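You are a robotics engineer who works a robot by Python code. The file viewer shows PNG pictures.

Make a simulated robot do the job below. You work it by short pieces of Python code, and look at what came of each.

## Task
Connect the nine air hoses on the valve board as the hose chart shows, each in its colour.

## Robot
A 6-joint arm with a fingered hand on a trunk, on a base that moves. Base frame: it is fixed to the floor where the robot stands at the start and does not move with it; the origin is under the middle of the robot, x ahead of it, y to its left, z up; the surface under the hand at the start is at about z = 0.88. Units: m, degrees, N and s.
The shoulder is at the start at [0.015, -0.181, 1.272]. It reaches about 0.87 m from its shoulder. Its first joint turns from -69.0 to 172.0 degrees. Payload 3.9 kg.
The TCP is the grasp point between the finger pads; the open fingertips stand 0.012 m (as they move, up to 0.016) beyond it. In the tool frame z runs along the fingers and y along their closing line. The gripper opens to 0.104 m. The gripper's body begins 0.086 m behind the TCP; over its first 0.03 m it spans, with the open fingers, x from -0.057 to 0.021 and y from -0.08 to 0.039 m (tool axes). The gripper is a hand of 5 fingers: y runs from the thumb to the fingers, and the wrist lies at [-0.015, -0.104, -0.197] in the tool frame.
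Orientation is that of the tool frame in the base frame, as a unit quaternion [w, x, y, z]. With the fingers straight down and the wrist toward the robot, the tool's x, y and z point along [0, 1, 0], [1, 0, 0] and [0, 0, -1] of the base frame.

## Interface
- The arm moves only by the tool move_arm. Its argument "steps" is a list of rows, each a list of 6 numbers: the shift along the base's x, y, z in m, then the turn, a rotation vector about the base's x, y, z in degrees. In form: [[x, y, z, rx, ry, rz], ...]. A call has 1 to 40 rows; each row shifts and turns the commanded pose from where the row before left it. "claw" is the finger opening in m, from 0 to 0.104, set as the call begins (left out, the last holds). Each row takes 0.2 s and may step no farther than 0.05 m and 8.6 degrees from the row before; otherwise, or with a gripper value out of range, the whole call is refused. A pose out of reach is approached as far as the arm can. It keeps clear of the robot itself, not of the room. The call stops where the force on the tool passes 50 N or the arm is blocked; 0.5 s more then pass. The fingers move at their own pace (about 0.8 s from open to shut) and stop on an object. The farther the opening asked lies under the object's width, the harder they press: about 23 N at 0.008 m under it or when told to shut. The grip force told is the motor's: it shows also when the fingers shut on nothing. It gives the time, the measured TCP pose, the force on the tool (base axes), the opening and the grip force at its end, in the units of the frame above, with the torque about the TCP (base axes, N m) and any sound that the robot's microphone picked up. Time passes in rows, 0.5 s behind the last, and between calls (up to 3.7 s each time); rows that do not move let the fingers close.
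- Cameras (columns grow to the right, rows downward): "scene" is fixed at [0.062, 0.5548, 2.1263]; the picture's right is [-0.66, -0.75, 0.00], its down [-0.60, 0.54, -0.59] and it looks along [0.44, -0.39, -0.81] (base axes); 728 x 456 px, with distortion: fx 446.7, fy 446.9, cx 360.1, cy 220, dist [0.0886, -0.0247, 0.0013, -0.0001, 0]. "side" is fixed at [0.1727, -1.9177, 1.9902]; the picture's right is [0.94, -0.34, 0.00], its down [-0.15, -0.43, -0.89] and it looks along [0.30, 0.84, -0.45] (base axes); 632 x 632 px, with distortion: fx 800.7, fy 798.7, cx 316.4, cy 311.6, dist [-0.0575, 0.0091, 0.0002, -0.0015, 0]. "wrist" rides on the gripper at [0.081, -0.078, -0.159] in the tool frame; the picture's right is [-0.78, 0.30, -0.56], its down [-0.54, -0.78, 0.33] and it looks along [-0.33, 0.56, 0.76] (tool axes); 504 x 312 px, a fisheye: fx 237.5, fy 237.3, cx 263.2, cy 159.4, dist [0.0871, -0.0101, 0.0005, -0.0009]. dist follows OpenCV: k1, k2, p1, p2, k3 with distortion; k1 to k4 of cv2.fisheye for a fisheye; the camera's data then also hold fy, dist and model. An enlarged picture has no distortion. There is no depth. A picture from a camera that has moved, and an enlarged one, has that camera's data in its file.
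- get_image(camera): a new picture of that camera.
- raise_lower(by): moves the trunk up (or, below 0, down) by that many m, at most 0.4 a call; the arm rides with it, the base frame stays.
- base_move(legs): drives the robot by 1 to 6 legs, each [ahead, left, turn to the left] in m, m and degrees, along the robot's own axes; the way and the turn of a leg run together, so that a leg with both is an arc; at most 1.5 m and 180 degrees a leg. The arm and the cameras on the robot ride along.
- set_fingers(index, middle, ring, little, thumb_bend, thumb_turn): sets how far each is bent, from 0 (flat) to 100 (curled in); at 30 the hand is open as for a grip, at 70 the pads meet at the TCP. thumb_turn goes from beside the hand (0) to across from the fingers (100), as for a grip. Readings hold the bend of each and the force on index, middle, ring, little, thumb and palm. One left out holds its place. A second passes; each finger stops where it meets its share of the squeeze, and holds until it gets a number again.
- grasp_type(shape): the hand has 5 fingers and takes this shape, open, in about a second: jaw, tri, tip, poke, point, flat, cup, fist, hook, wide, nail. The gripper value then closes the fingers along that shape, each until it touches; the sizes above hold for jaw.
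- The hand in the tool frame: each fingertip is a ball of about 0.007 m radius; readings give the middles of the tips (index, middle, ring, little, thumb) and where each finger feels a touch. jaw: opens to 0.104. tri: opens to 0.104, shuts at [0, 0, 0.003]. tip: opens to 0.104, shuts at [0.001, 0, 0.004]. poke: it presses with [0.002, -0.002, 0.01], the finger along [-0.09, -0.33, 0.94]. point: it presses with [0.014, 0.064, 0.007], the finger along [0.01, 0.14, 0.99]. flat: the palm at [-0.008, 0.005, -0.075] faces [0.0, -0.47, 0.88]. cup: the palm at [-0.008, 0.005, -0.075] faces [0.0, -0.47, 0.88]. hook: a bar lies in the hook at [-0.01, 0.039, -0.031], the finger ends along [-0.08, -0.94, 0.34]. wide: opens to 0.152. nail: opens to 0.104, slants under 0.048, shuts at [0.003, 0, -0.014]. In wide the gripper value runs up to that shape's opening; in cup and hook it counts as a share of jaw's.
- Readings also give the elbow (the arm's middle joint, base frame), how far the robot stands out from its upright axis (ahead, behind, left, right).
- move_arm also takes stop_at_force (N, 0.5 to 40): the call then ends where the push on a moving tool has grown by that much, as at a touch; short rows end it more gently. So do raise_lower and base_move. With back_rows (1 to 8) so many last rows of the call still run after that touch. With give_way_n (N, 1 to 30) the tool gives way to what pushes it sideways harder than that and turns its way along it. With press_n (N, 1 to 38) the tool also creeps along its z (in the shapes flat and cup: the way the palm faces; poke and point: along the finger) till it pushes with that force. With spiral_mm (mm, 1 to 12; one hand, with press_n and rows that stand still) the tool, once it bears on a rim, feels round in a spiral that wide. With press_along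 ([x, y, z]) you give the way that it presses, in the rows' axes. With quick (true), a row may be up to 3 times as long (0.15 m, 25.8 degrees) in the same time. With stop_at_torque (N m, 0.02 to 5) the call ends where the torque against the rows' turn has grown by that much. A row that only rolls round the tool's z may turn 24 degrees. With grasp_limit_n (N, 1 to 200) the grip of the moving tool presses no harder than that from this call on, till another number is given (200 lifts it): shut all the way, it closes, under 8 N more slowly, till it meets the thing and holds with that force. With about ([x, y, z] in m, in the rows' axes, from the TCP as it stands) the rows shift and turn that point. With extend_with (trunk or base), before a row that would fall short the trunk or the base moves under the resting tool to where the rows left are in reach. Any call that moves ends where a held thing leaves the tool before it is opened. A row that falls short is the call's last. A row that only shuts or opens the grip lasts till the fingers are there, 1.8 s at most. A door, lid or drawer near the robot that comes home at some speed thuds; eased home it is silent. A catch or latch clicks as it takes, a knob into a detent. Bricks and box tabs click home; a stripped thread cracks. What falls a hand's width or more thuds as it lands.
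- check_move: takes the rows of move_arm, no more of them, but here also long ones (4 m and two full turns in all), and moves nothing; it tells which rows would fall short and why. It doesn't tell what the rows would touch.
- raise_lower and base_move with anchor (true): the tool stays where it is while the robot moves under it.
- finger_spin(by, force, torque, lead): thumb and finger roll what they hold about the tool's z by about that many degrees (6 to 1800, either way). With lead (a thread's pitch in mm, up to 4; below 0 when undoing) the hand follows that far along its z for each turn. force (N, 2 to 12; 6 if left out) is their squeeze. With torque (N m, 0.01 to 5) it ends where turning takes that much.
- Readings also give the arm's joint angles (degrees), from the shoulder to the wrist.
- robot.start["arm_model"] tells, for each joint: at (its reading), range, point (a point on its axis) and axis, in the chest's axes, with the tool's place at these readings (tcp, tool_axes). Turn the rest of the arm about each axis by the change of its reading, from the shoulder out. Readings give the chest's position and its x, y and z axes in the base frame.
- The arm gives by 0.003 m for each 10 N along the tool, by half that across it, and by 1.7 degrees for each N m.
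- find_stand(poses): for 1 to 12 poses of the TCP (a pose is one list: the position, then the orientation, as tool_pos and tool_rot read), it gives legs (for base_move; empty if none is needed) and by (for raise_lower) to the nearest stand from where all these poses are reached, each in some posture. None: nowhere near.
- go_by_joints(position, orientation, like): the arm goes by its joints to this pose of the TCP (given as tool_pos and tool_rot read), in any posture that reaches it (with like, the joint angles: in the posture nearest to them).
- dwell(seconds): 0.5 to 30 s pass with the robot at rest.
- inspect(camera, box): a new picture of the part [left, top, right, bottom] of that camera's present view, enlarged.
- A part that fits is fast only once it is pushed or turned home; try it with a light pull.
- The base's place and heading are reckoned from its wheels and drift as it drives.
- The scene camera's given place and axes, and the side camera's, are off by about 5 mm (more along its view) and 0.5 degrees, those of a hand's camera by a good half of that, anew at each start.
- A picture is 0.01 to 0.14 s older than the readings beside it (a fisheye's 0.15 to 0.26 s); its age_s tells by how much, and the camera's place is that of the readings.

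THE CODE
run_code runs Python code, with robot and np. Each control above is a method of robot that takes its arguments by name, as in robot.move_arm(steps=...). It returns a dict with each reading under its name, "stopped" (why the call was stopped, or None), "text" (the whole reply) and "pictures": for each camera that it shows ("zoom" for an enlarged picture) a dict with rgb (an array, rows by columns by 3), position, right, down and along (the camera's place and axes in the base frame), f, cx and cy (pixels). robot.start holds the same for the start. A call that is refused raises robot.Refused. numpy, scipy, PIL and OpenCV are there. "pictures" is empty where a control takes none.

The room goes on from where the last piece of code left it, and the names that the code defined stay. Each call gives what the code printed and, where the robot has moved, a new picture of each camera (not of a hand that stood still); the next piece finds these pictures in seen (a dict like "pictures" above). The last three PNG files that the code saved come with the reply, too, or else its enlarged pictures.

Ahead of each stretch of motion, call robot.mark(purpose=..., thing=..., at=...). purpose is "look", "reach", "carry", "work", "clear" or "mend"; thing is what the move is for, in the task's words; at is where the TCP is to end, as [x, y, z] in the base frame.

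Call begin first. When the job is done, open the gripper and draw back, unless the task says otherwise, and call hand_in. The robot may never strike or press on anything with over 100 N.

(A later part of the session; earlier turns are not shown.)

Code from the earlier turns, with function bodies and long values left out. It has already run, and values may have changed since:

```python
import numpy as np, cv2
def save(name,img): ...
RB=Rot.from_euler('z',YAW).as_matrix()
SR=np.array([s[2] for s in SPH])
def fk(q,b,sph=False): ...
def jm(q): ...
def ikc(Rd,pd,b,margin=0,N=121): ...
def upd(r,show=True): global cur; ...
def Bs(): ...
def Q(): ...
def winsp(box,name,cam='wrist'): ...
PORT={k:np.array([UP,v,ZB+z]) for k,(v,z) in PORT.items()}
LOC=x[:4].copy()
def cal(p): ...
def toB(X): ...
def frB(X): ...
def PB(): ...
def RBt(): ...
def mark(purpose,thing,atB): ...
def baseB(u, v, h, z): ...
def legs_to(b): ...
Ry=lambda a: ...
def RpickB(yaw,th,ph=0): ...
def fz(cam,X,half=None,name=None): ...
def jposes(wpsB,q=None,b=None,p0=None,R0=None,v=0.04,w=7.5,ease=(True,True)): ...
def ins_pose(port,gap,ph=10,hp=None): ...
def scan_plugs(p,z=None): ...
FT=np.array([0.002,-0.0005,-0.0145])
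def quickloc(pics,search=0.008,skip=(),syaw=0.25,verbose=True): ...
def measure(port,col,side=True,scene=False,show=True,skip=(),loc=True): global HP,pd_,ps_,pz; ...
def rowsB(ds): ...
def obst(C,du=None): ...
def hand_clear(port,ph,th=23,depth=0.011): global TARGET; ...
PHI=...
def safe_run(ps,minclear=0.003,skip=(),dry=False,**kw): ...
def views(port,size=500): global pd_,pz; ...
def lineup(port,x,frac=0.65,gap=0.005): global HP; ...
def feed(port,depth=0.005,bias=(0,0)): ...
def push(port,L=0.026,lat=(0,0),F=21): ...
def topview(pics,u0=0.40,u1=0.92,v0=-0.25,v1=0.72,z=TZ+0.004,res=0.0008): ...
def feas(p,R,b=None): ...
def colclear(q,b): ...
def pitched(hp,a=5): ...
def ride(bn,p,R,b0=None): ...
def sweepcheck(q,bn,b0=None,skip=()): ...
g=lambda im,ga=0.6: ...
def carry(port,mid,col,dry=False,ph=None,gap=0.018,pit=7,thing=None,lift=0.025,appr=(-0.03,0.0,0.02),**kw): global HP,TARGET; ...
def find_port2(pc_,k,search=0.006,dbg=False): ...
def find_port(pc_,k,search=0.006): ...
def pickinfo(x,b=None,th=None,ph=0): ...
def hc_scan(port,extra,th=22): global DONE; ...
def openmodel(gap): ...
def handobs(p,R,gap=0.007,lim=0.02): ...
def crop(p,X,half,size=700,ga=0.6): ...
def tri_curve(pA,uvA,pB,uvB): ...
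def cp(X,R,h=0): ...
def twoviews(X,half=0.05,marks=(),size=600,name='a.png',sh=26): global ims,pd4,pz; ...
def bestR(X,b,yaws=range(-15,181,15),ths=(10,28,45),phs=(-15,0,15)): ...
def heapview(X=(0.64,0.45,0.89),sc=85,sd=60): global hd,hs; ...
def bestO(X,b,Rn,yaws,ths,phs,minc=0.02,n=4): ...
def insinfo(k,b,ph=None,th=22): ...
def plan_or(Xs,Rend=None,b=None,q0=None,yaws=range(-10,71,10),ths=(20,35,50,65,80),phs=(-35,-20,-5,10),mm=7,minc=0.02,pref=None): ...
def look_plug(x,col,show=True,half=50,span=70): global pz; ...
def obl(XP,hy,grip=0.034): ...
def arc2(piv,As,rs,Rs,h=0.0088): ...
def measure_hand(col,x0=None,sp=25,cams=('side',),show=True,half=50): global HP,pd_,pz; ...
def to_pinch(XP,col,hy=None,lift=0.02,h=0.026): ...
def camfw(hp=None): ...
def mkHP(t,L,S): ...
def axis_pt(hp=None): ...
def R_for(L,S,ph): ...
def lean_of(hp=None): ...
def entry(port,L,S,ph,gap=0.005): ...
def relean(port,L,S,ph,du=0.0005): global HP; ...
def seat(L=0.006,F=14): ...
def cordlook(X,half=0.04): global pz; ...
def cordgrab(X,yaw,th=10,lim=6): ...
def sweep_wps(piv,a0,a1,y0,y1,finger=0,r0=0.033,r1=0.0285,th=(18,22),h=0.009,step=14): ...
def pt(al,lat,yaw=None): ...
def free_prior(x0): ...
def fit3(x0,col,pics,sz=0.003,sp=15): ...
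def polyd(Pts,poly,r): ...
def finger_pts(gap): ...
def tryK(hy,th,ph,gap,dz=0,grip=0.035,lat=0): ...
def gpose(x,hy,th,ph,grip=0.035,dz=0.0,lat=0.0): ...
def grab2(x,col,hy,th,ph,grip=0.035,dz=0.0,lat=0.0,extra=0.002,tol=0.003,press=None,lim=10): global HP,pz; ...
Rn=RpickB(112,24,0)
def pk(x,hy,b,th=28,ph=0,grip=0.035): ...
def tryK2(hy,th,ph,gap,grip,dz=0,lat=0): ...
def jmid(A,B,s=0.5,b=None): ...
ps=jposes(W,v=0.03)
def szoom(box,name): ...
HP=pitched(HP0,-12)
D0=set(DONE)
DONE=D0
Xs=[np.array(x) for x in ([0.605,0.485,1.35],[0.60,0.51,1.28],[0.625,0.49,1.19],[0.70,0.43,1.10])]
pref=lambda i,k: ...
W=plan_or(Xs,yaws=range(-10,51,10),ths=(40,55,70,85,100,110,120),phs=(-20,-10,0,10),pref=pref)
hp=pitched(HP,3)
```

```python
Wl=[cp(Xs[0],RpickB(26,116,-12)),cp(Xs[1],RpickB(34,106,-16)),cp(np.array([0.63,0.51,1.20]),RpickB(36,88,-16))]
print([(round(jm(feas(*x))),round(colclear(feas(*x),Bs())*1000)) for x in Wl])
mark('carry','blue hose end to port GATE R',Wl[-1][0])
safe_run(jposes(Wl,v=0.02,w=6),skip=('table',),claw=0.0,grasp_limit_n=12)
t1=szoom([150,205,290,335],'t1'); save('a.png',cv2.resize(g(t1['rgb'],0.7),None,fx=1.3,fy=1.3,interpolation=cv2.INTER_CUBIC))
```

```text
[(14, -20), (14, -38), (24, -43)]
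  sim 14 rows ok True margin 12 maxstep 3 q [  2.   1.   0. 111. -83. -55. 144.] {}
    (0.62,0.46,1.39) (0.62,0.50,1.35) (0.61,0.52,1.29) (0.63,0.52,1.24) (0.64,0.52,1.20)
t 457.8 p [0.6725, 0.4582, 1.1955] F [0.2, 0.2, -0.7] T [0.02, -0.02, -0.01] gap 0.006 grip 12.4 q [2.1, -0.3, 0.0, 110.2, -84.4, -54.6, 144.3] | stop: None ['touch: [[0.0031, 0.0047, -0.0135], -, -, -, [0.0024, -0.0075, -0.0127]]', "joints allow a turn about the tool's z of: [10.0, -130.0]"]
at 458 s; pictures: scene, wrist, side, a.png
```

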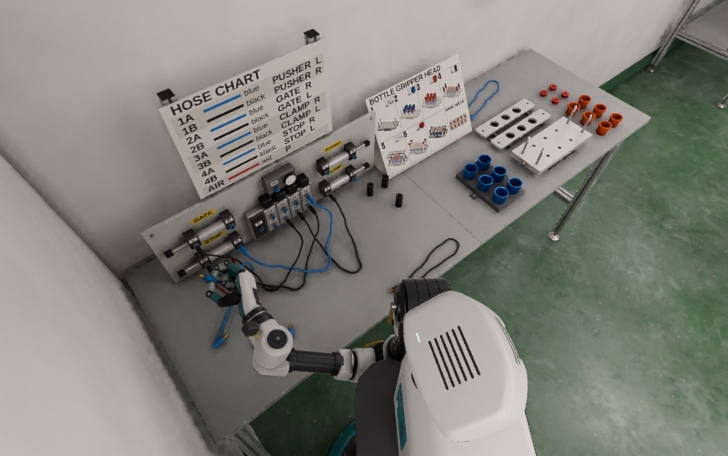

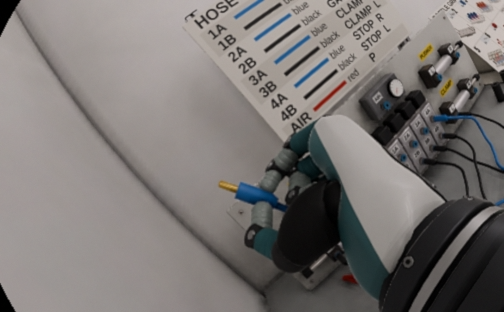

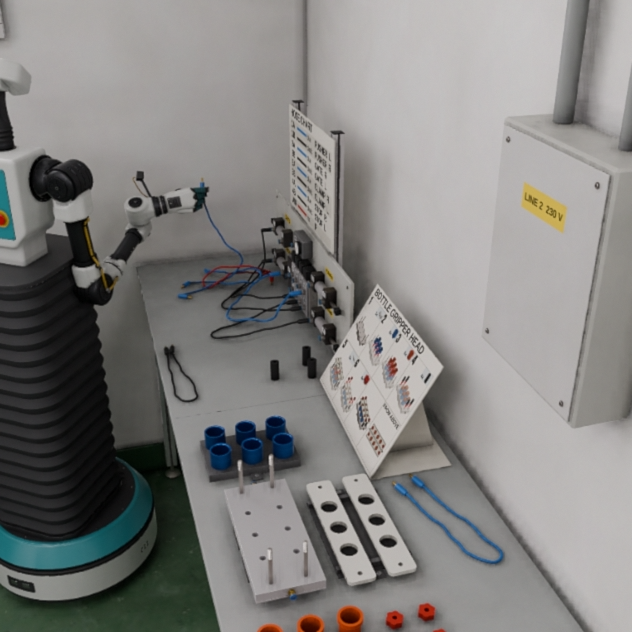

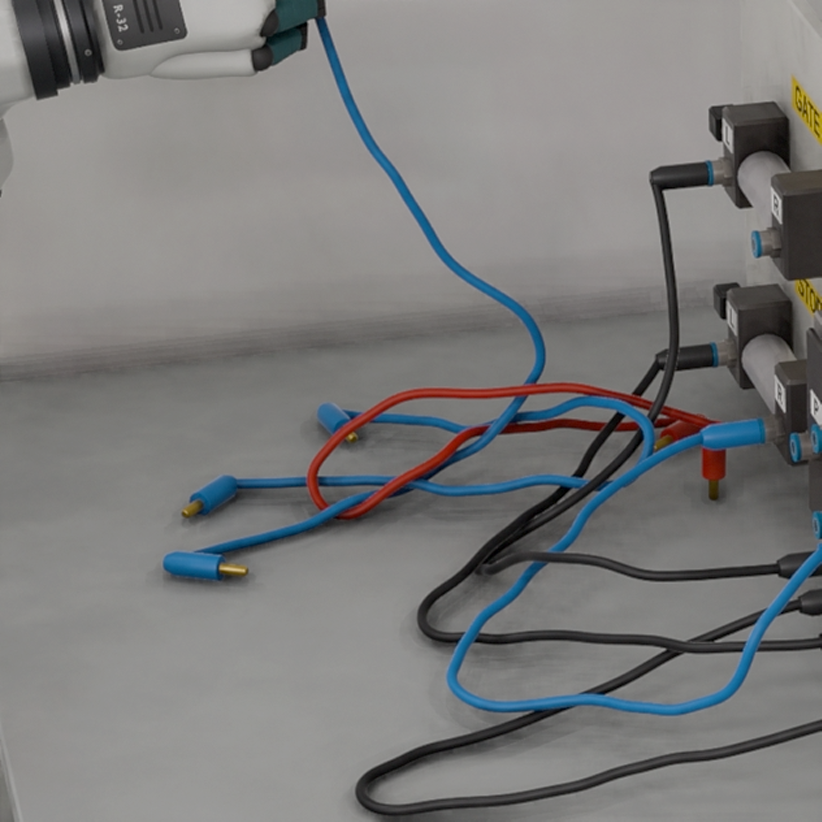

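```python
bn=baseB(0.072,0.31,47,1.346); print(sweepcheck(Q(),bn),toB(fk(Q(),bn)[1]))
mark('carry','blue hose end to port GATE R',PORT['GATE R']-[0.05,0,0])
upd(robot.base_move(legs=legs_to(bn)))
pl=winsp([330,30,504,190],'loc'); quickloc([pl],search=0.012,skip=DONE); print(toB([Bs()[0],Bs()[1],0]),Bs()[2]+LOC[2])
measure_hand('blue'); print(camfw())
```

```text
{} [0.6478 0.4283 1.1899]
t 459.0 p [0.6746, 0.3686, 1.1958] F [-0.3, 0.8, -0.6] T [0.0, -0.02, 0.02] gap 0.006 grip 12.2 q [2.1, -0.3, 0.0, 110.2, -84.4, -54.6, 144.2] | stop: None ['touch: [[0.0027, 0.006, -0.0148], -, -, -, [0.0028, -0.0082, -0.0129]]']
no ports
[0.0716 0.3127 0.0008] 47.40331795104952
tri [-0.6  0.3  0.9] 0.8
[ 0.6447  0.4423  1.2308 67.4384 56.8138]
in hand: tip [ 0.0368 -0.0047 -0.    ] lean 18.2 skew -3.7 grip@36.8 mm, axis beyond contacts 2.5 mm, lateral -1.2
[ 0.644   0.4418  1.2307 71.2472 61.7686] [45, 37]
-3.3
at 459 s; pictures: scene, wrist, side, o1.png
```

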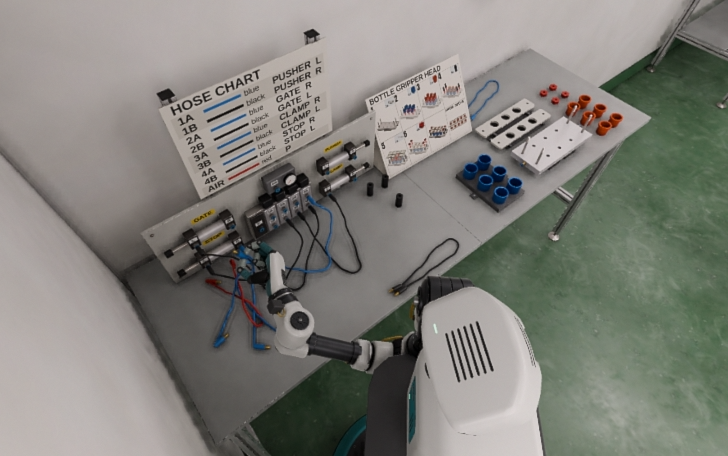

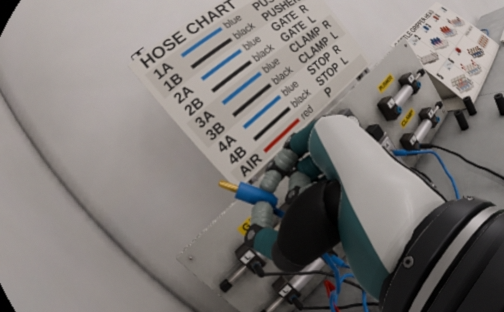

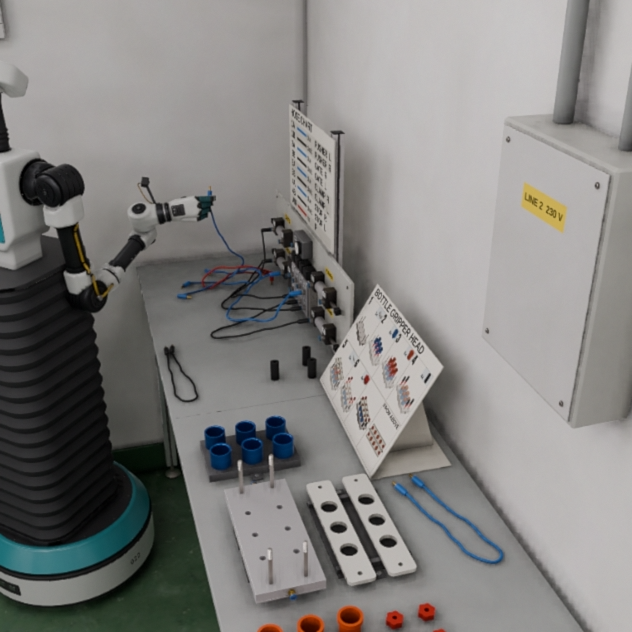

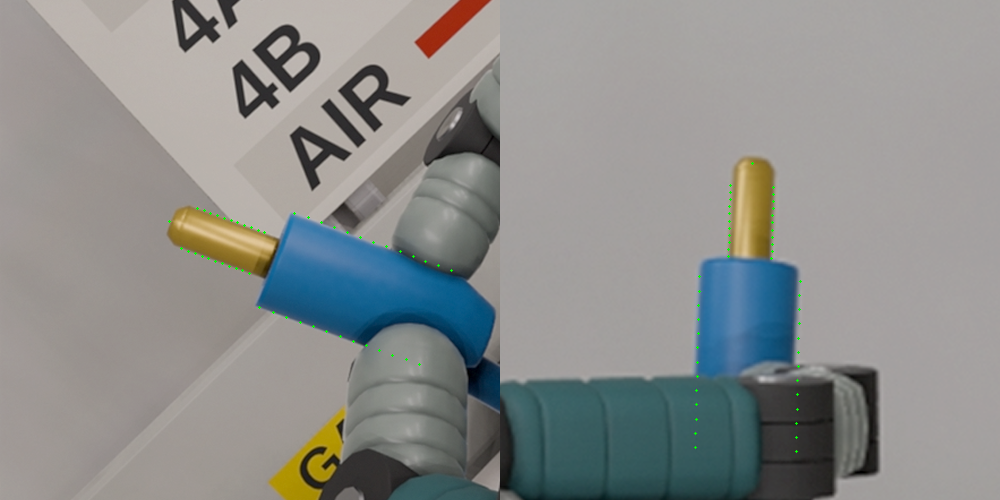

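```python
TARGET='GATE R'
for L in (12,15,18):
    hp=pitched(HP,18.2-L)
    for ph in (-2,2,6):
        o=[]
        for gap in (0.03,0.018,-0.021):
            p_,R_=ins_pose('GATE R',gap,ph,hp=hp); q=feas(p_,R_)
            o.append(None if q is None else (round(q[3]),round(jm(q))))
        print(L,ph,o,handobs(p_,R_,0.007,0.02))
PHI['GATE R']=2
mid=[cp(np.array([0.70,0.41,1.12]),RpickB(20,52,-8))]
carry('GATE R',mid,'blue',lift=0,pit=2,dry=True,appr=(-0.015,0.004,0.003))
```

```text
12 -2 [(45, 2), (40, 5), None] {'chart': (15, 28)}
12 2 [(50, 1), (45, 4), None] {'chart': (4, 28)}
12 6 [(54, 0), (49, 3), (26, 15)] {'chart': (-7, 28)}
15 -2 [(49, 2), (43, 5), None] {'chart': (19, 28)}
15 2 [(53, 2), (48, 4), (25, 16)] {'chart': (8, 28)}
15 6 [(57, 1), (52, 3), (32, 14)] {'chart': (-1, 28)}
18 -2 [(51, 3), (47, 6), (24, 17)] {}
18 2 [(55, 3), (51, 5), (31, 15)] {'chart': (14, 28)}
18 6 [(59, 2), (55, 4), (37, 14)] {'chart': (7, 28)}
final q [  63.   16.    0.   28.  -29. -100.  129.]
  sim 14 rows ok True margin 1 maxstep 10 q [  51.   15.    0.   49.  -29. -111.  126.] {'chart': (0.043, 13, 28)}
    (0.67,0.41,1.18) (0.70,0.40,1.13) (0.72,0.42,1.08) (0.75,0.41,1.05) (0.79,0.38,1.04)
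NOT RUN True {} every row is in reach
at 459 s; pictures: scene, wrist, side
```

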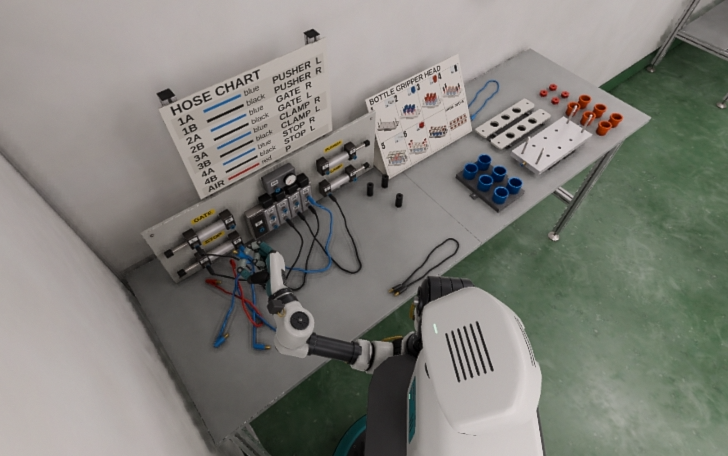

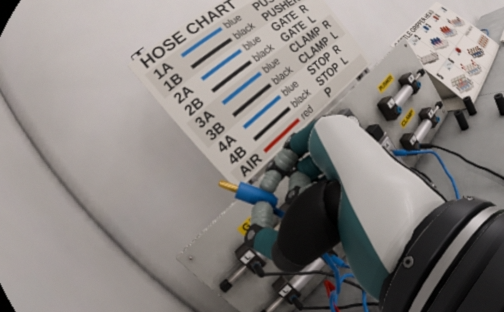

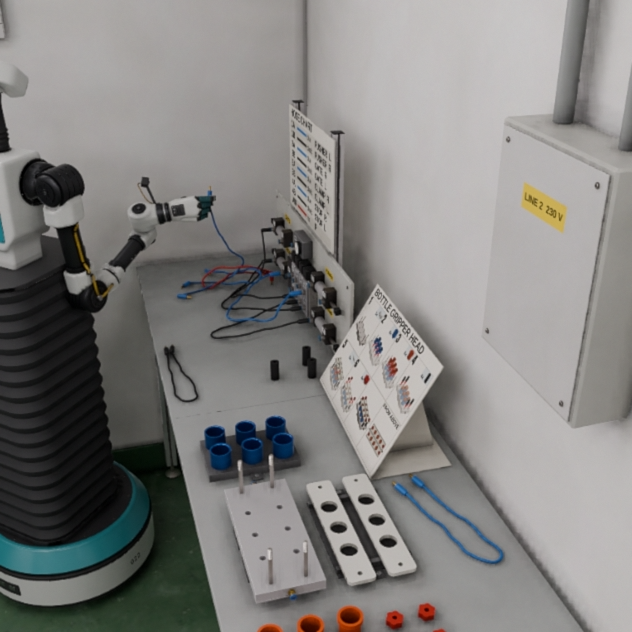

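```python
mid=[cp(np.array([0.70,0.41,1.12]),RpickB(20,55,-8)),cp(np.array([0.755,0.39,1.06]),RpickB(8,30,-3))]
if carry('GATE R',mid,'blue',lift=0,pit=1,gap=0.016,appr=(-0.008,0.001,-0.001)):
    x2=measure('GATE R','blue'); print(camfw())
```

```text
final q [  61.   16.    0.   29.  -30. -100.  130.]
  sim 13 rows ok True margin 4 maxstep 9 q [  51.   15.    0.   49.  -29. -110.  127.] {'chart': (0.044, 12, 28), 'cyl': (0.058, 12, 15)}
    (0.66,0.42,1.19) (0.69,0.41,1.14) (0.73,0.41,1.08) (0.76,0.39,1.04) (0.79,0.38,1.04)
t 462.6 p [0.8083, 0.3052, 1.0378] F [-0.4, 0.3, 0.2] T [0.03, 0.01, 0.0] gap 0.0059 grip 12.3 q [50.6, 13.8, 0.0, 48.8, -30.0, -109.7, 127.2] | stop: None ['touch: [[0.0031, 0.0049, -0.0134], -, -, -, [0.0033, -0.0078, -0.0128]]', "joints allow a turn about the tool's z of: [30.0, -250.0]"]
loc shift [ 0.  -1.   0.4] 0.02 [('GATE R', np.float64(0.0)), ('P', np.float64(0.3)), ('GATE R', np.float64(0.5)), ('P', np.float64(0.3)), ('1B', np.float64(0.1))]
tri [0.3 1.  2.6] 0.5
in hand: tip [ 0.0352 -0.0052  0.0008] lean 18.0 skew -4.7 grip@34.9 mm, axis beyond contacts 3.3 mm, lateral -0.9
tip-port mm [-17.6  -2.   -1.1] yaw 1.3 pitch -0.6 [42, 33]
-0.2
at 463 s; pictures: scene, wrist, side, o1.png
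```

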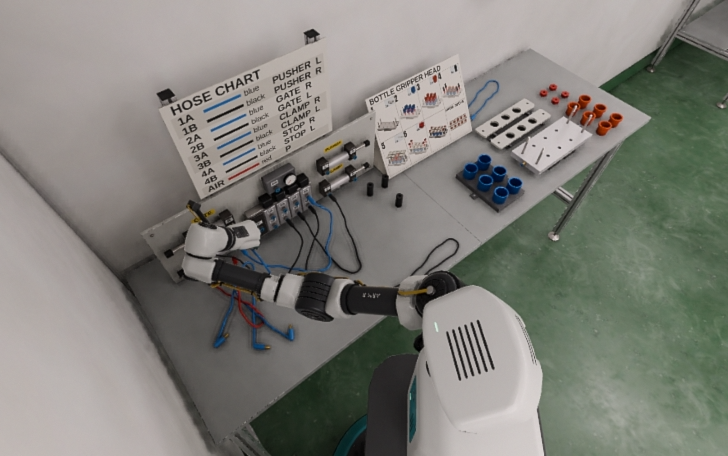

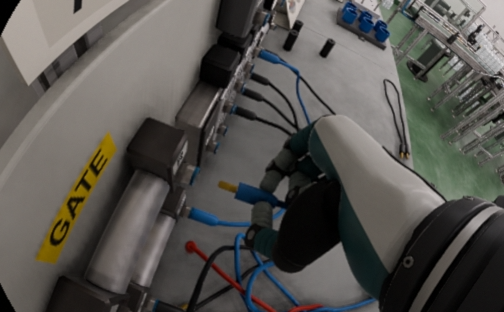

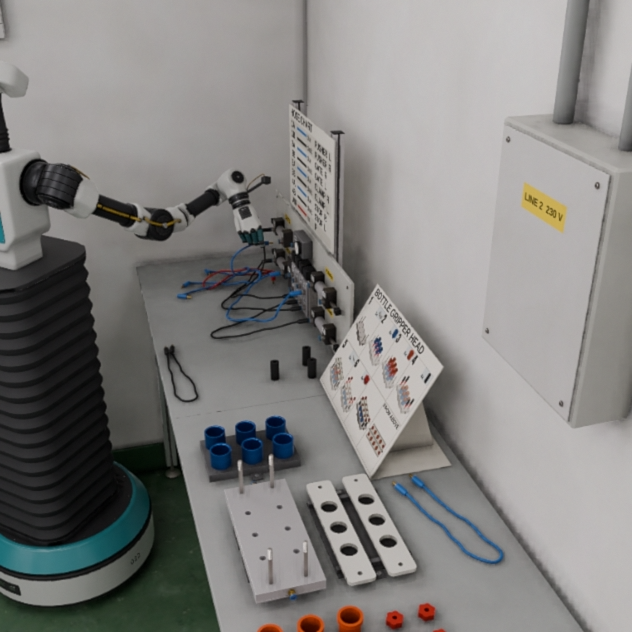

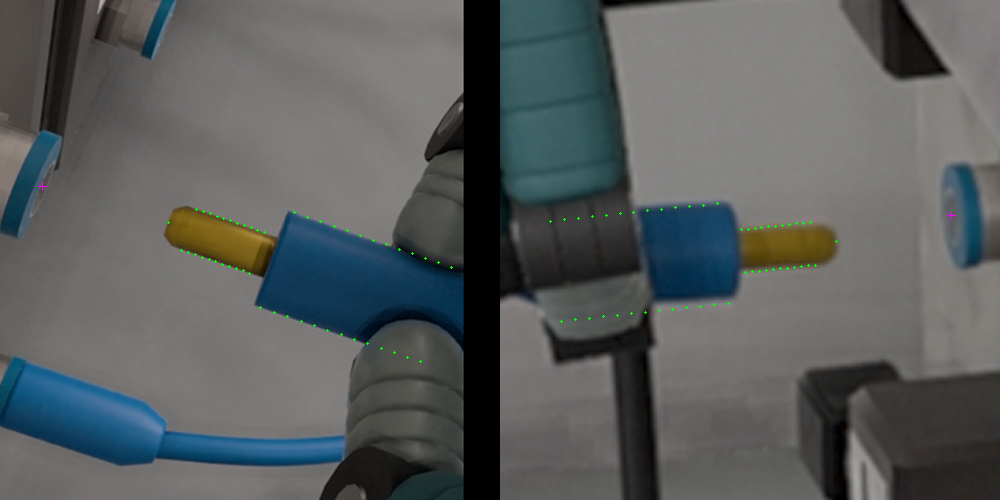

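```python
mark('work','push the blue hose end into GATE R',PB()+[0.036,0,0])
if lineup('GATE R',x2):
    feed('GATE R'); views('GATE R')
```

```text
sim 9 rows ok True margin 6 maxstep 4 q [ 64.  16.   0.  24. -30. -97. 132.] {'board': (0.047, 8, 15), 'chart': (0.009, 8, 28), 'valve': (0.038, 8, 18), 'cyl': (0.015, 8, 15)}
t 463.5 p [0.821, 0.3064, 1.0373] F [0.2, -0.1, -0.9] T [0.03, 0.02, -0.01] gap 0.0059 grip 11.7 q [54.2, 13.9, 0.0, 42.1, -30.2, -106.9, 129.5] | stop: None ['touch: [[0.003, 0.0048, -0.0134], -, -, -, [0.0032, -0.0087, -0.0135]]', "joints allow a turn about the tool's z of: [20.0, -240.0]"]
  off [-5.  -0.3 -1.3]
t 464.7 p [0.8303, 0.3049, 1.0409] F [-2.3, -0.5, 0.0] T [-0.02, 0.01, -0.01] gap 0.0059 grip 12.6 q [57.2, 14.2, 0.0, 36.5, -30.3, -104.3, 130.2] | stop: None ['touch: [[0.0033, 0.0048, -0.0126], -, -, -, [0.002, -0.008, -0.0132]]', "joints allow a turn about the tool's z of: [10.0, -230.0]"]
  fed [ 4.4 -1.   2.2] F [-2.2 -0.7  0. ] [12.9, 0.0, 0.1, 0.1, 12.6, 0.1]
at 465 s; pictures: scene, wrist, side, o1.png
```

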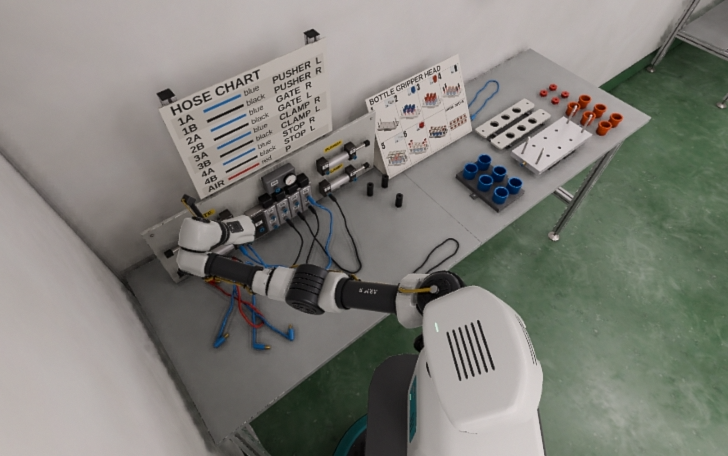

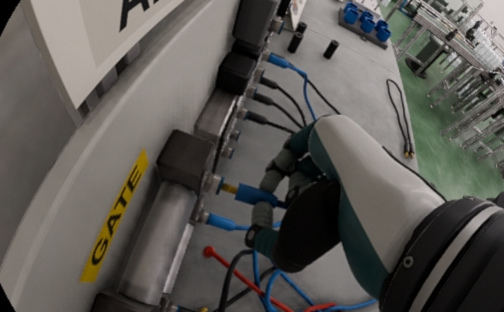

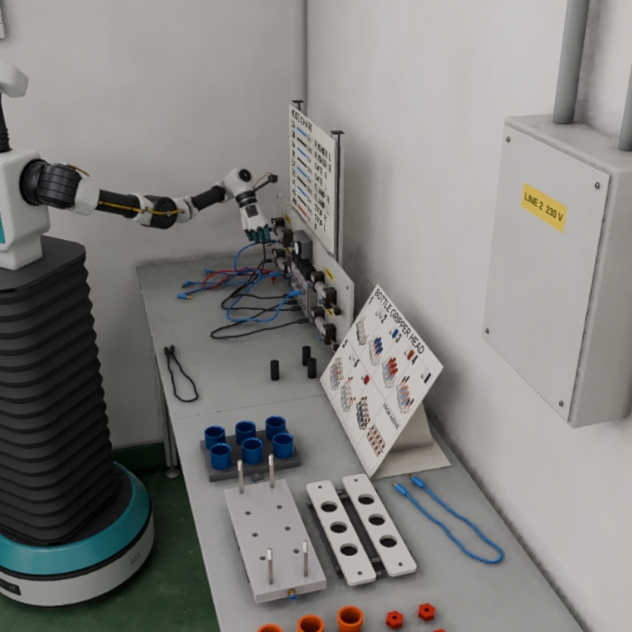

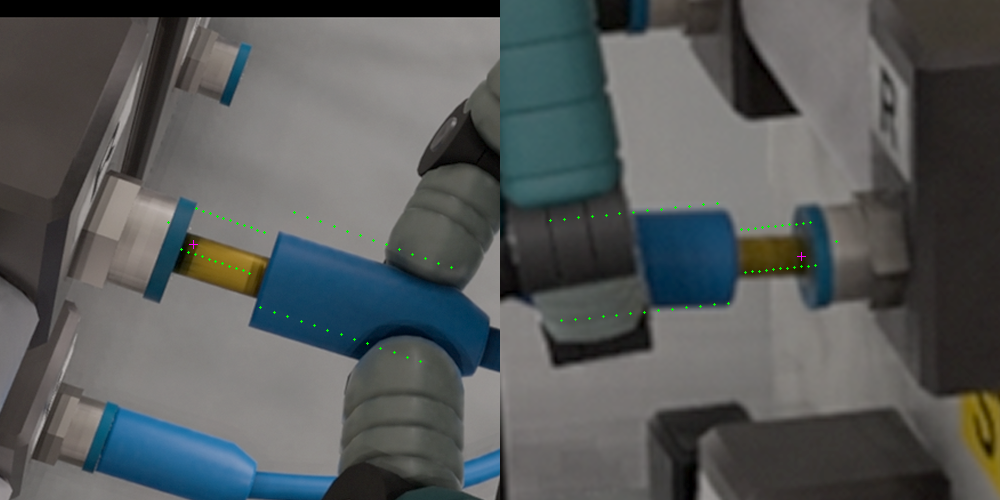

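```python
ok=push('GATE R',L=0.021,lat=(0.0005,-0.001)); print(ok); views('GATE R')
```

```text
t 466.7 p [0.8444, 0.3054, 1.038] F [-20.8, 1.1, -1.0] T [0.01, -0.27, 0.01] gap 0.0053 grip 22.2 q [65.4, 14.6, 0.0, 19.5, -31.2, -96.2, 133.6] | stop: None ['touch: [[0.0027, 0.0045, -0.012], -, -, -, [0.0008, -0.0069, -0.0117]]', "joints allow a turn about the tool's z of: [0.0, -220.0]", 'heard: snap']
  pushed [14.   1.7 -2.9] F [-20.8  -0.7  -1. ] [23.6, 0.0, 0.0, 0.0, 20.7, 0.0]
True
at 467 s; pictures: scene, wrist, side, o1.png
```

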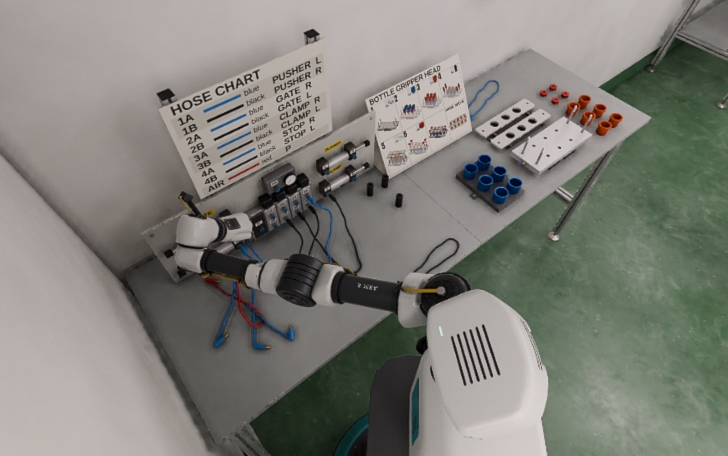

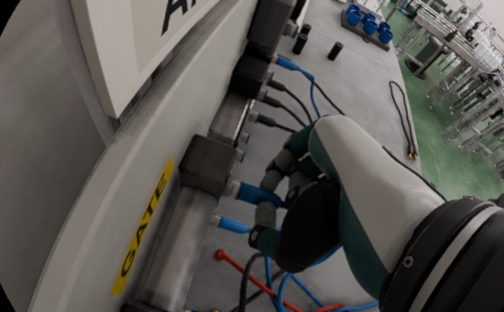

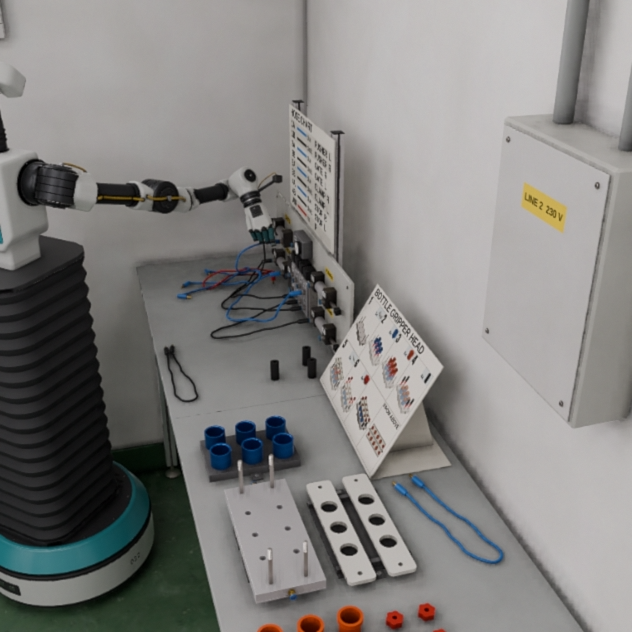

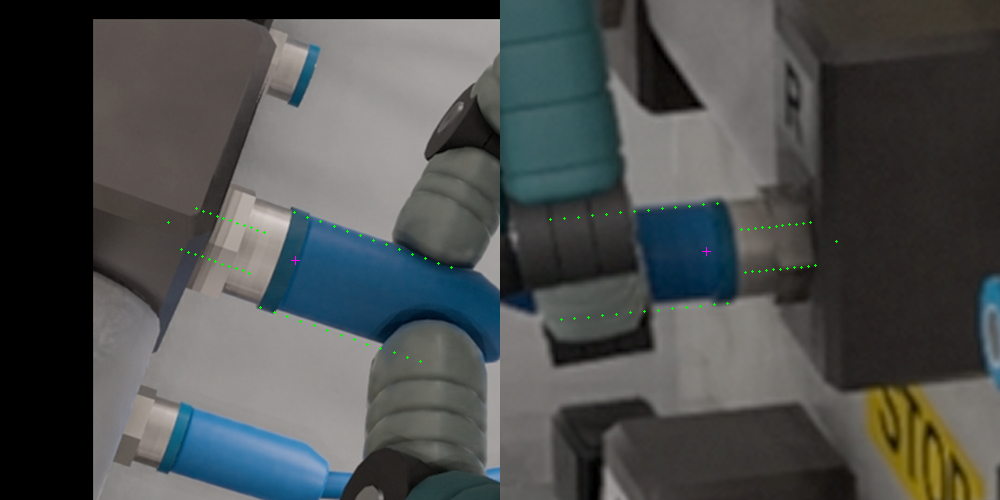

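```python
def release(claw=0.022,back=0.004):
    mark('clear','let go of the hose end',PB()+[-0.04,0,0.04]); upd(robot.move_arm(steps=rowsB([[-back,0,0]]),claw=claw))
DONE.add('GATE R'); TARGET=None; release(0.024)
R0=RBt(); p0=PB(); Xn=p0+R0@FT
w=[cp(Xn+[-0.012,0,0.014],R0),cp(Xn+[-0.035,0,0.035],Ry(-12)@R0)]
safe_run(jposes(w,v=0.018,w=5),skip=('plugs',))
hs=fz('scene',np.array([0.62,0.47,0.89]),half=85); save('a.png',topview([cal(hs)],u0=0.40,u1=0.88,v0=0.25,v1=0.70,res=0.0005))
for c_,x_,n_,s_ in scan_plugs(cal(hs)): 
    if n_>20: print(c_,x_.round(4),n_,s_)
t1=szoom([165,230,295,325],'t1'); save('b.png',cv2.resize(g(t1['rgb'],0.7),None,fx=1.5,fy=1.5,interpolation=cv2.INTER_CUBIC))
```

```text
t 467.4 p [0.8513, 0.3064, 1.0382] F [0.3, 0.0, 0.4] T [-0.01, 0.0, 0.04] gap 0.019 grip 0.0 q [64.6, 14.7, 0.0, 21.7, -31.2, -97.0, 133.0] | stop: None ["joints allow a turn about the tool's z of: [0.0, -220.0]"]
  sim 5 rows ok True margin 7 maxstep 10 q [  47.   14.    0.   59.  -36. -108.  131.] {'board': (0.053, 0, 15), 'chart': (0.013, 0, 28), 'valve': (0.046, 0, 18), 'cyl': (0.021, 0, 15), 'ports': (0.023, 0, 18)}
    (0.82,0.38,1.06) (0.80,0.38,1.08)
t 468.8 p [0.8142, 0.3074, 1.0745] F [0.5, 0.5, 0.0] T [0.05, 0.0, 0.0] gap 0.0246 grip 0.0 q [46.8, 12.7, 0.0, 59.2, -36.7, -108.2, 130.7] | stop: None ["joints allow a turn about the tool's z of: [30.0, -250.0]"]
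blue [  0.555    0.3909   0.889  331.9353   0.0106] 47 0.93
blue [  0.6412   0.5426   0.889  279.5653   0.0022] 46 0.96
blue [  0.534    0.4715   0.889  226.3039   0.0216] 55 0.99
at 469 s; pictures: scene, wrist, side, a.png, b.png
```

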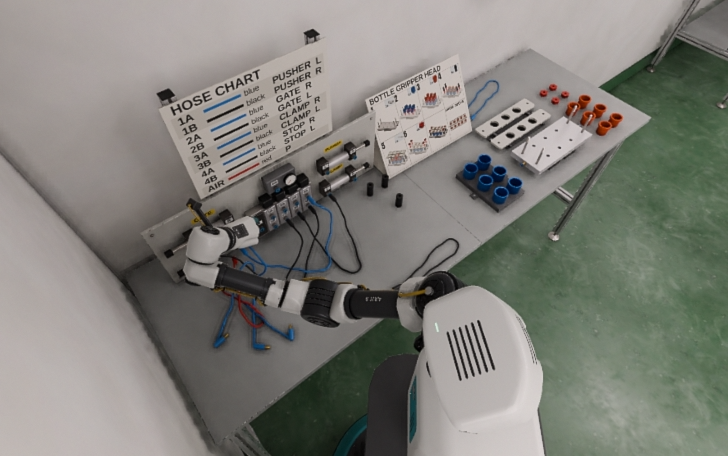

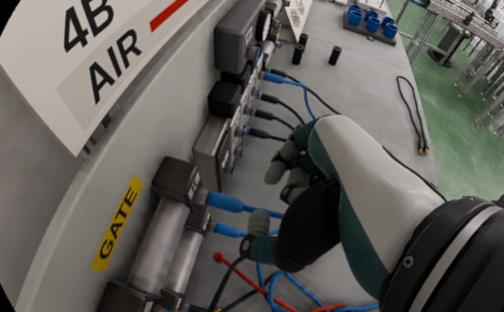

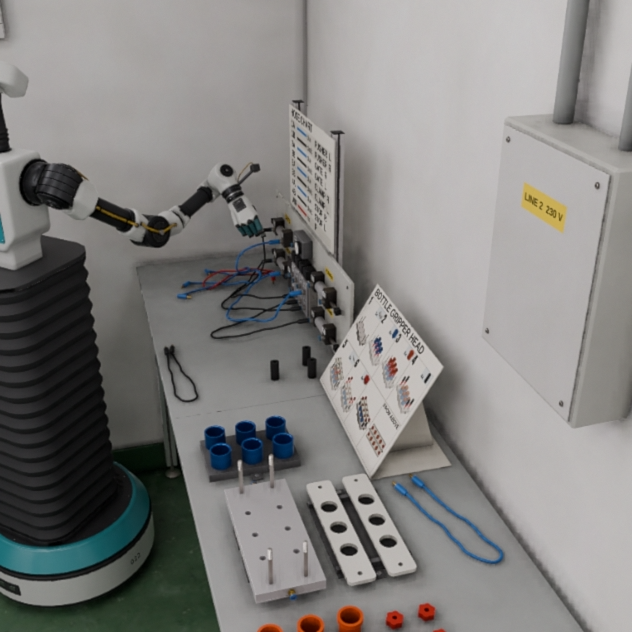

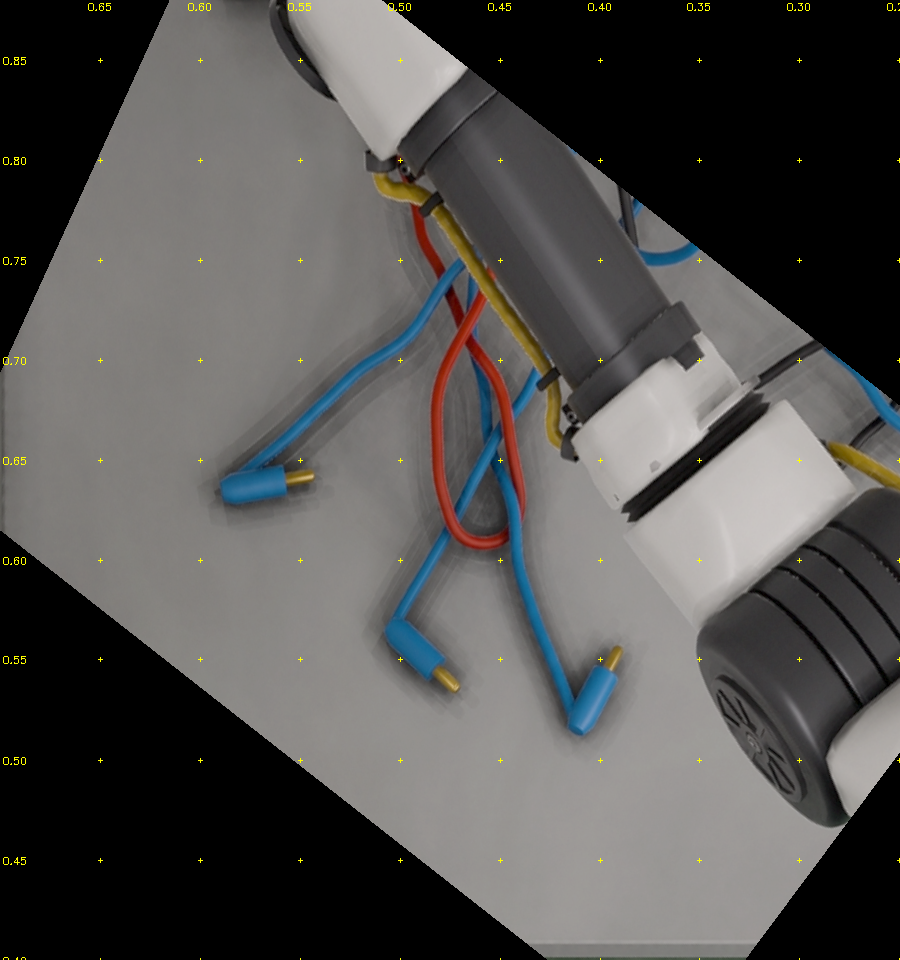

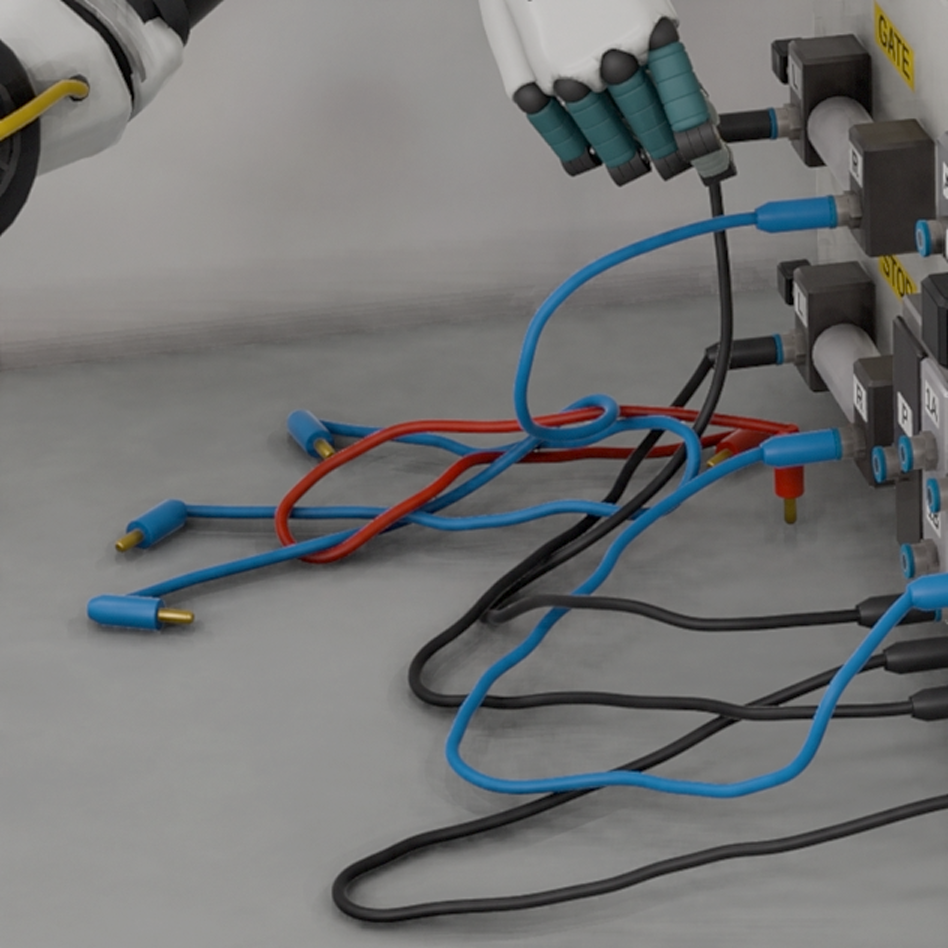

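```python
hsF=fz('scene',np.array([0.85,-0.68,0.89]),half=30); hdF=fz('side',np.array([0.84,-0.72,0.89]),half=75)
F1,n1=fit3([0.834,-0.646,0.889,107,0.],'blue',[hdF],0.0002,0.5); F2,n2=fit3([0.8785,-0.632,0.889,107,0.],'blue',[hdF],0.0002,0.5); print(F1.round(4),n1,F2.round(4),n2)
hd=fz('side',np.array([0.75,-0.72,0.89]),half=160)
save('a.png',topview([cal(hd),cal(hdF)],u0=0.55,u1=1.03,v0=-1.0,v1=-0.5,res=0.0006)); save('b.png',g(hdF['rgb'],0.8))
for u in (0.10,0.13,0.16):
  for v in (-0.85,-0.75,-0.65,-0.55):
    for h in (10,25,40,55):
        b=baseB(u,v,h,1.346); q=feas(*gpose(F1,107,28,0),b)
        if q is None or q[3]<25: continue
        o={k:round(float((x-SR).min()),3) for k,x in obst(fk(q,b,True)[2]).items() if k!='table' and (x-SR).min()<0.05}
        print((u,v,h),q.round(0),round(colclear(q,b)*1000),o)
```

```text
[  0.8349  -0.6426   0.889  105.8676   0.0155] [47] [  0.8784  -0.63     0.889  107.0465   0.0168] [47]
(0.1, -0.85, 55) [ 28.  33.   0.  53.  43. -41.  21.] 122 {'fixture': 0.01}
(0.1, -0.75, 40) [ 38.  25.   0.  44.  47. -46.   3.] 111 {'fixture': 0.012}
(0.1, -0.75, 55) [ 12.  45.   0.  63.  59. -38.  21.] 161 {'fixture': 0.013}
(0.1, -0.65, 40) [ 30.  36.   0.  50.  61. -48.  -3.] 138 {'fixture': 0.012}
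(0.1, -0.65, 55) [ -2.  57.   0.  64.  84. -31.  10.] 206 {'fixture': 0.013}
(0.1, -0.55, 40) [ 28.  45.   0.  42.  78. -50. -17.] 173 {'fixture': 0.013}
(0.1, -0.55, 55) [ -9.  65.   0.  52. 119. -34. -19.] 236 {'fixture': 0.013}
(0.13, -0.85, 40) [ 40.  15.   0.  45.  31. -43.  13.] 80 {'fixture': 0.013}
(0.13, -0.85, 55) [ 20.  33.   0.  65.  38. -42.  31.] 115 {'fixture': -0.005}
(0.13, -0.75, 25) [ 50.   9.   0.  31.  38. -44.  -6.] 97 {'fixture': 0.013}
(0.13, -0.75, 40) [ 28.  26.   0.  60.  43. -48.  12.] 93 {'fixture': -0.001}
(0.13, -0.75, 55) [  3.  46.   0.  74.  54. -36.  32.] 163 {'fixture': 0.013}
(0.13, -0.65, 25) [ 42.  19.   0.  43.  47. -52.  -9.] 98 {'fixture': 0.012}
(0.13, -0.65, 40) [ 19.  38.   0.  64.  59. -47.   7.] 135 {'fixture': 0.01}
(0.13, -0.65, 55) [-14.  60.   0.  75.  79. -24.  23.] 218 {'fixture': 0.013}
(0.13, -0.55, 25) [ 42.  28.   0.  38.  60. -55. -20.] 130 {'fixture': 0.013}
(0.13, -0.55, 40) [ 13.  49.   0.  60.  79. -45.  -5.] 177 {'fixture': 0.013}
(0.13, -0.55, 55) [-25.  72.   0.  63. 135. -23. -22.] 258 {'fixture': 0.013}
(0.16, -0.85, 25) [ 51.  -2.   0.  28.  25. -38.   4.] 84 {'fixture': 0.013}
(0.16, -0.85, 40) [ 32.  14.   0.  58.  27. -47.  19.] 55 {'fixture': -0.01}
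(0.16, -0.85, 55) [ 13.  32.   0.  74.  34. -43.  38.] 110 {'fixture': -0.016}
(0.16, -0.75, 25) [ 38.   8.   0.  52.  32. -51.   3.] 53 {'fixture': 0.005}
(0.16, -0.75, 40) [ 21.  25.   0.  70.  40. -49.  18.] 85 {'fixture': -0.019}
(0.16, -0.75, 55) [ -4.  47.   0.  82.  47. -34.  42.] 166 {'fixture': 0.013}
(0.16, -0.65, 25) [ 32.  19.   0.  59.  45. -55.  -1.] 74 {'fixture': -0.003}
(0.16, -0.65, 40) [ 11.  39.   0.  75.  57. -45.  15.] 137 {'fixture': 0.003}
(0.16, -0.65, 55) [-24.  63.   0.  83.  67. -17.  40.] 228 {'fixture': 0.013}
(0.16, -0.55, 25) [ 29.  30.   0.  57.  59. -56.  -9.] 113 {'fixture': 0.012}
(0.16, -0.55, 40) [  2.  52.   0.  72.  80. -40.   3.] 186 {'fixture': 0.013}
(0.16, -0.55, 55) [-38.  78.   0.  67. 162. -18. -40.] 279 {'fixture': 0.012}
at 469 s; pictures: a.png, b.png
```

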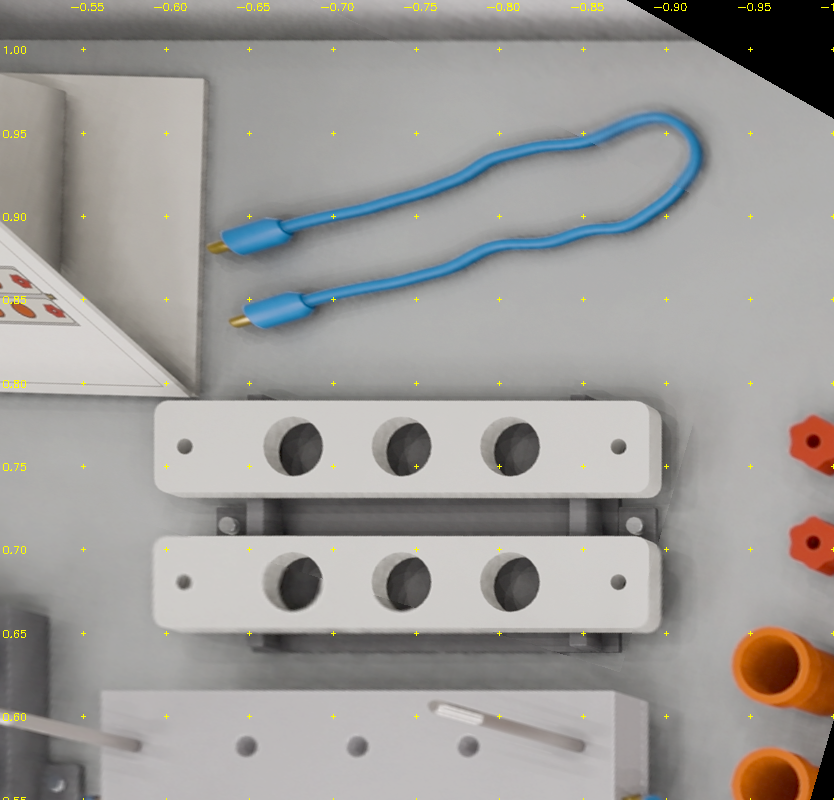

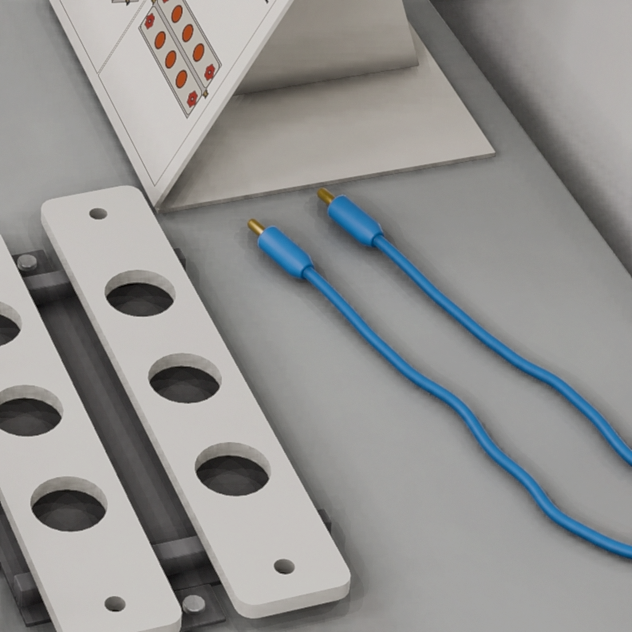

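```python
bn=baseB(0.125,-0.56,41,1.346); pF,RF=gpose(F1,105,28,0,0.0365)
print(feas(pF,RF,bn).round(0),handobs(pF,RF,0.021,0.03))
pre=(np.array([0.74,-0.70,1.10]),RpickB(100,25,0)); q=feas(*pre,bn); print(q.round(0),sweepcheck(q,bn))
pn,Rn=ride(bn,*pre); print(pn,feas(pn,Rn).round(0))
Xn=PB()+RBt()@FT
w=[cp(np.array([0.74,0.36,1.13]),RpickB(20,30,0)),(pn,Rn)]
ps=jposes(w); safe_run(ps,dry=True)
print(legs_to(bn))
```

```text
[ 12.  49.   0.  61.  77. -43.  -1.] {'fixture': (8, 15)}
Traceback (most recent call last):
  File "code299", line 3, in <module>
    pre=(np.array([0.74,-0.70,1.10]),RpickB(100,25,0)); q=feas(*pre,bn); print(q.round(0),sweepcheck(q,bn))
                                                                               ^^^^^^^
AttributeError: 'NoneType' object has no attribute 'round'
at 469 s; pictures: none, as the robot has not moved
```

```python
for X in ([0.78,-0.70,1.06],[0.80,-0.71,1.02],[0.78,-0.72,1.10]):
  for y,th in ((100,15),(80,25),(60,25)):
    pre=(np.array(X),RpickB(y,th,0)); s_=ikc(RB@pre[1],frB(pre[0]),bn); q=feas(*pre,bn)
    print(X,y,th,[x.round(0) for x in s_] if q is None else (q.round(0),sweepcheck(q,bn)))
```

```text
[0.78, -0.7, 1.06] 100 15 []
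[0.78, -0.7, 1.06] 80 25 []
[0.78, -0.7, 1.06] 60 25 []
[0.8, -0.71, 1.02] 100 15 []
[0.8, -0.71, 1.02] 80 25 []
[0.8, -0.71, 1.02] 60 25 []
[0.78, -0.72, 1.1] 100 15 []
[0.78, -0.72, 1.1] 80 25 []
[0.78, -0.72, 1.1] 60 25 []
at 469 s; pictures: none, as the robot has not moved
```

```python
def info(p,R,b):
    q=feas(p,R,b)
    if q is None: return None
    c=min((x-SR).min() for k,x in obst(fk(q,b,True)[2]).items() if k!='table')
    return (round(jm(q)),round(q[3]),round(c*1000))
for u in (0.10,0.13):
  for v in (-0.75,-0.65,-0.55):
    for h in (20,28,36,44):
        b=baseB(u,v,h,1.346); a=info(pF,RF,b)
        if a is None or a[1]<25: continue
        print((u,v,h),a,info(np.array([0.80,-0.70,1.05]),RpickB(95,25,0),b),[info(*cp(np.array([0.80,-0.72,1.22]),RpickB(y,65,0)),b) for y in (20,50,80)],[info(*cp(np.array([0.74,-0.70,1.52]),RpickB(y,85,0)),b) for y in (0,20,50)])
```

```text
(0.1, -0.75, 36) (36, 38, 12) (40, 92, 9) [(27, 95, 2), (34, 110, -9), (35, 109, 87)] [(15, 83, 163), (17, 99, 145), (23, 115, 133)]
(0.1, -0.75, 44) (50, 52, 12) (45, 99, 46) [(29, 102, -12), (28, 116, 50), None] [(25, 89, 154), (26, 104, 138), (18, 121, 130)]
(0.1, -0.65, 36) (44, 46, 12) (47, 97, 54) [(32, 107, -10), (28, 116, 110), None] [(26, 97, 144), (23, 111, 134), (19, 125, 140)]
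(0.1, -0.65, 44) (55, 57, 12) None [(23, 114, 35), None, None] [(20, 102, 139), (15, 117, 133), None]
(0.1, -0.55, 36) (36, 38, 12) (48, 96, 97) [(23, 115, 98), None, None] [(19, 107, 137), (14, 120, 137), None]
(0.1, -0.55, 44) (48, 50, 12) None [None, None, None] [(9, 113, 143), None, None]
(0.13, -0.75, 28) (34, 42, 12) (36, 92, -5) [(13, 94, 19), (27, 110, -11), (34, 110, 16)] [(3, 82, 166), (3, 98, 151), (17, 115, 140)]
(0.13, -0.75, 36) (43, 56, 1) (38, 100, -2) [(24, 101, -11), (27, 117, -20), (29, 115, 92)] [(12, 88, 156), (13, 103, 142), (19, 120, 133)]
(0.13, -0.75, 44) (53, 65, -5) (38, 106, 59) [(27, 108, -22), (21, 123, 57), None] [(22, 94, 147), (25, 109, 136), (13, 126, 129)]
(0.13, -0.65, 20) (30, 32, 12) (35, 90, 3) [(16, 100, 13), (32, 112, -5), (37, 107, 33)] [(4, 91, 155), (7, 105, 146), (21, 118, 134)]
(0.13, -0.65, 28) (45, 50, 12) (40, 98, 10) [(29, 107, -14), (26, 118, 1), (32, 112, 92)] [(14, 97, 146), (18, 111, 138), (18, 124, 128)]
(0.13, -0.65, 36) (55, 61, 5) (39, 105, 70) [(29, 113, -21), None, None] [(25, 102, 139), (20, 116, 133), (13, 131, 141)]
(0.13, -0.65, 44) (66, 69, 12) None [(19, 121, 33), None, None] [(19, 108, 136), (12, 121, 133), None]
(0.13, -0.55, 28) (45, 47, 12) (46, 98, 75) [(30, 114, -1), None, None] [(24, 107, 137), (17, 120, 131), None]
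(0.13, -0.55, 36) (56, 58, 12) None [None, None, None] [(16, 112, 134), (9, 126, 137), None]
(0.13, -0.55, 44) (62, 64, 12) None [None, None, None] [(6, 118, 142), None, None]
at 469 s; pictures: none, as the robot has not moved
```

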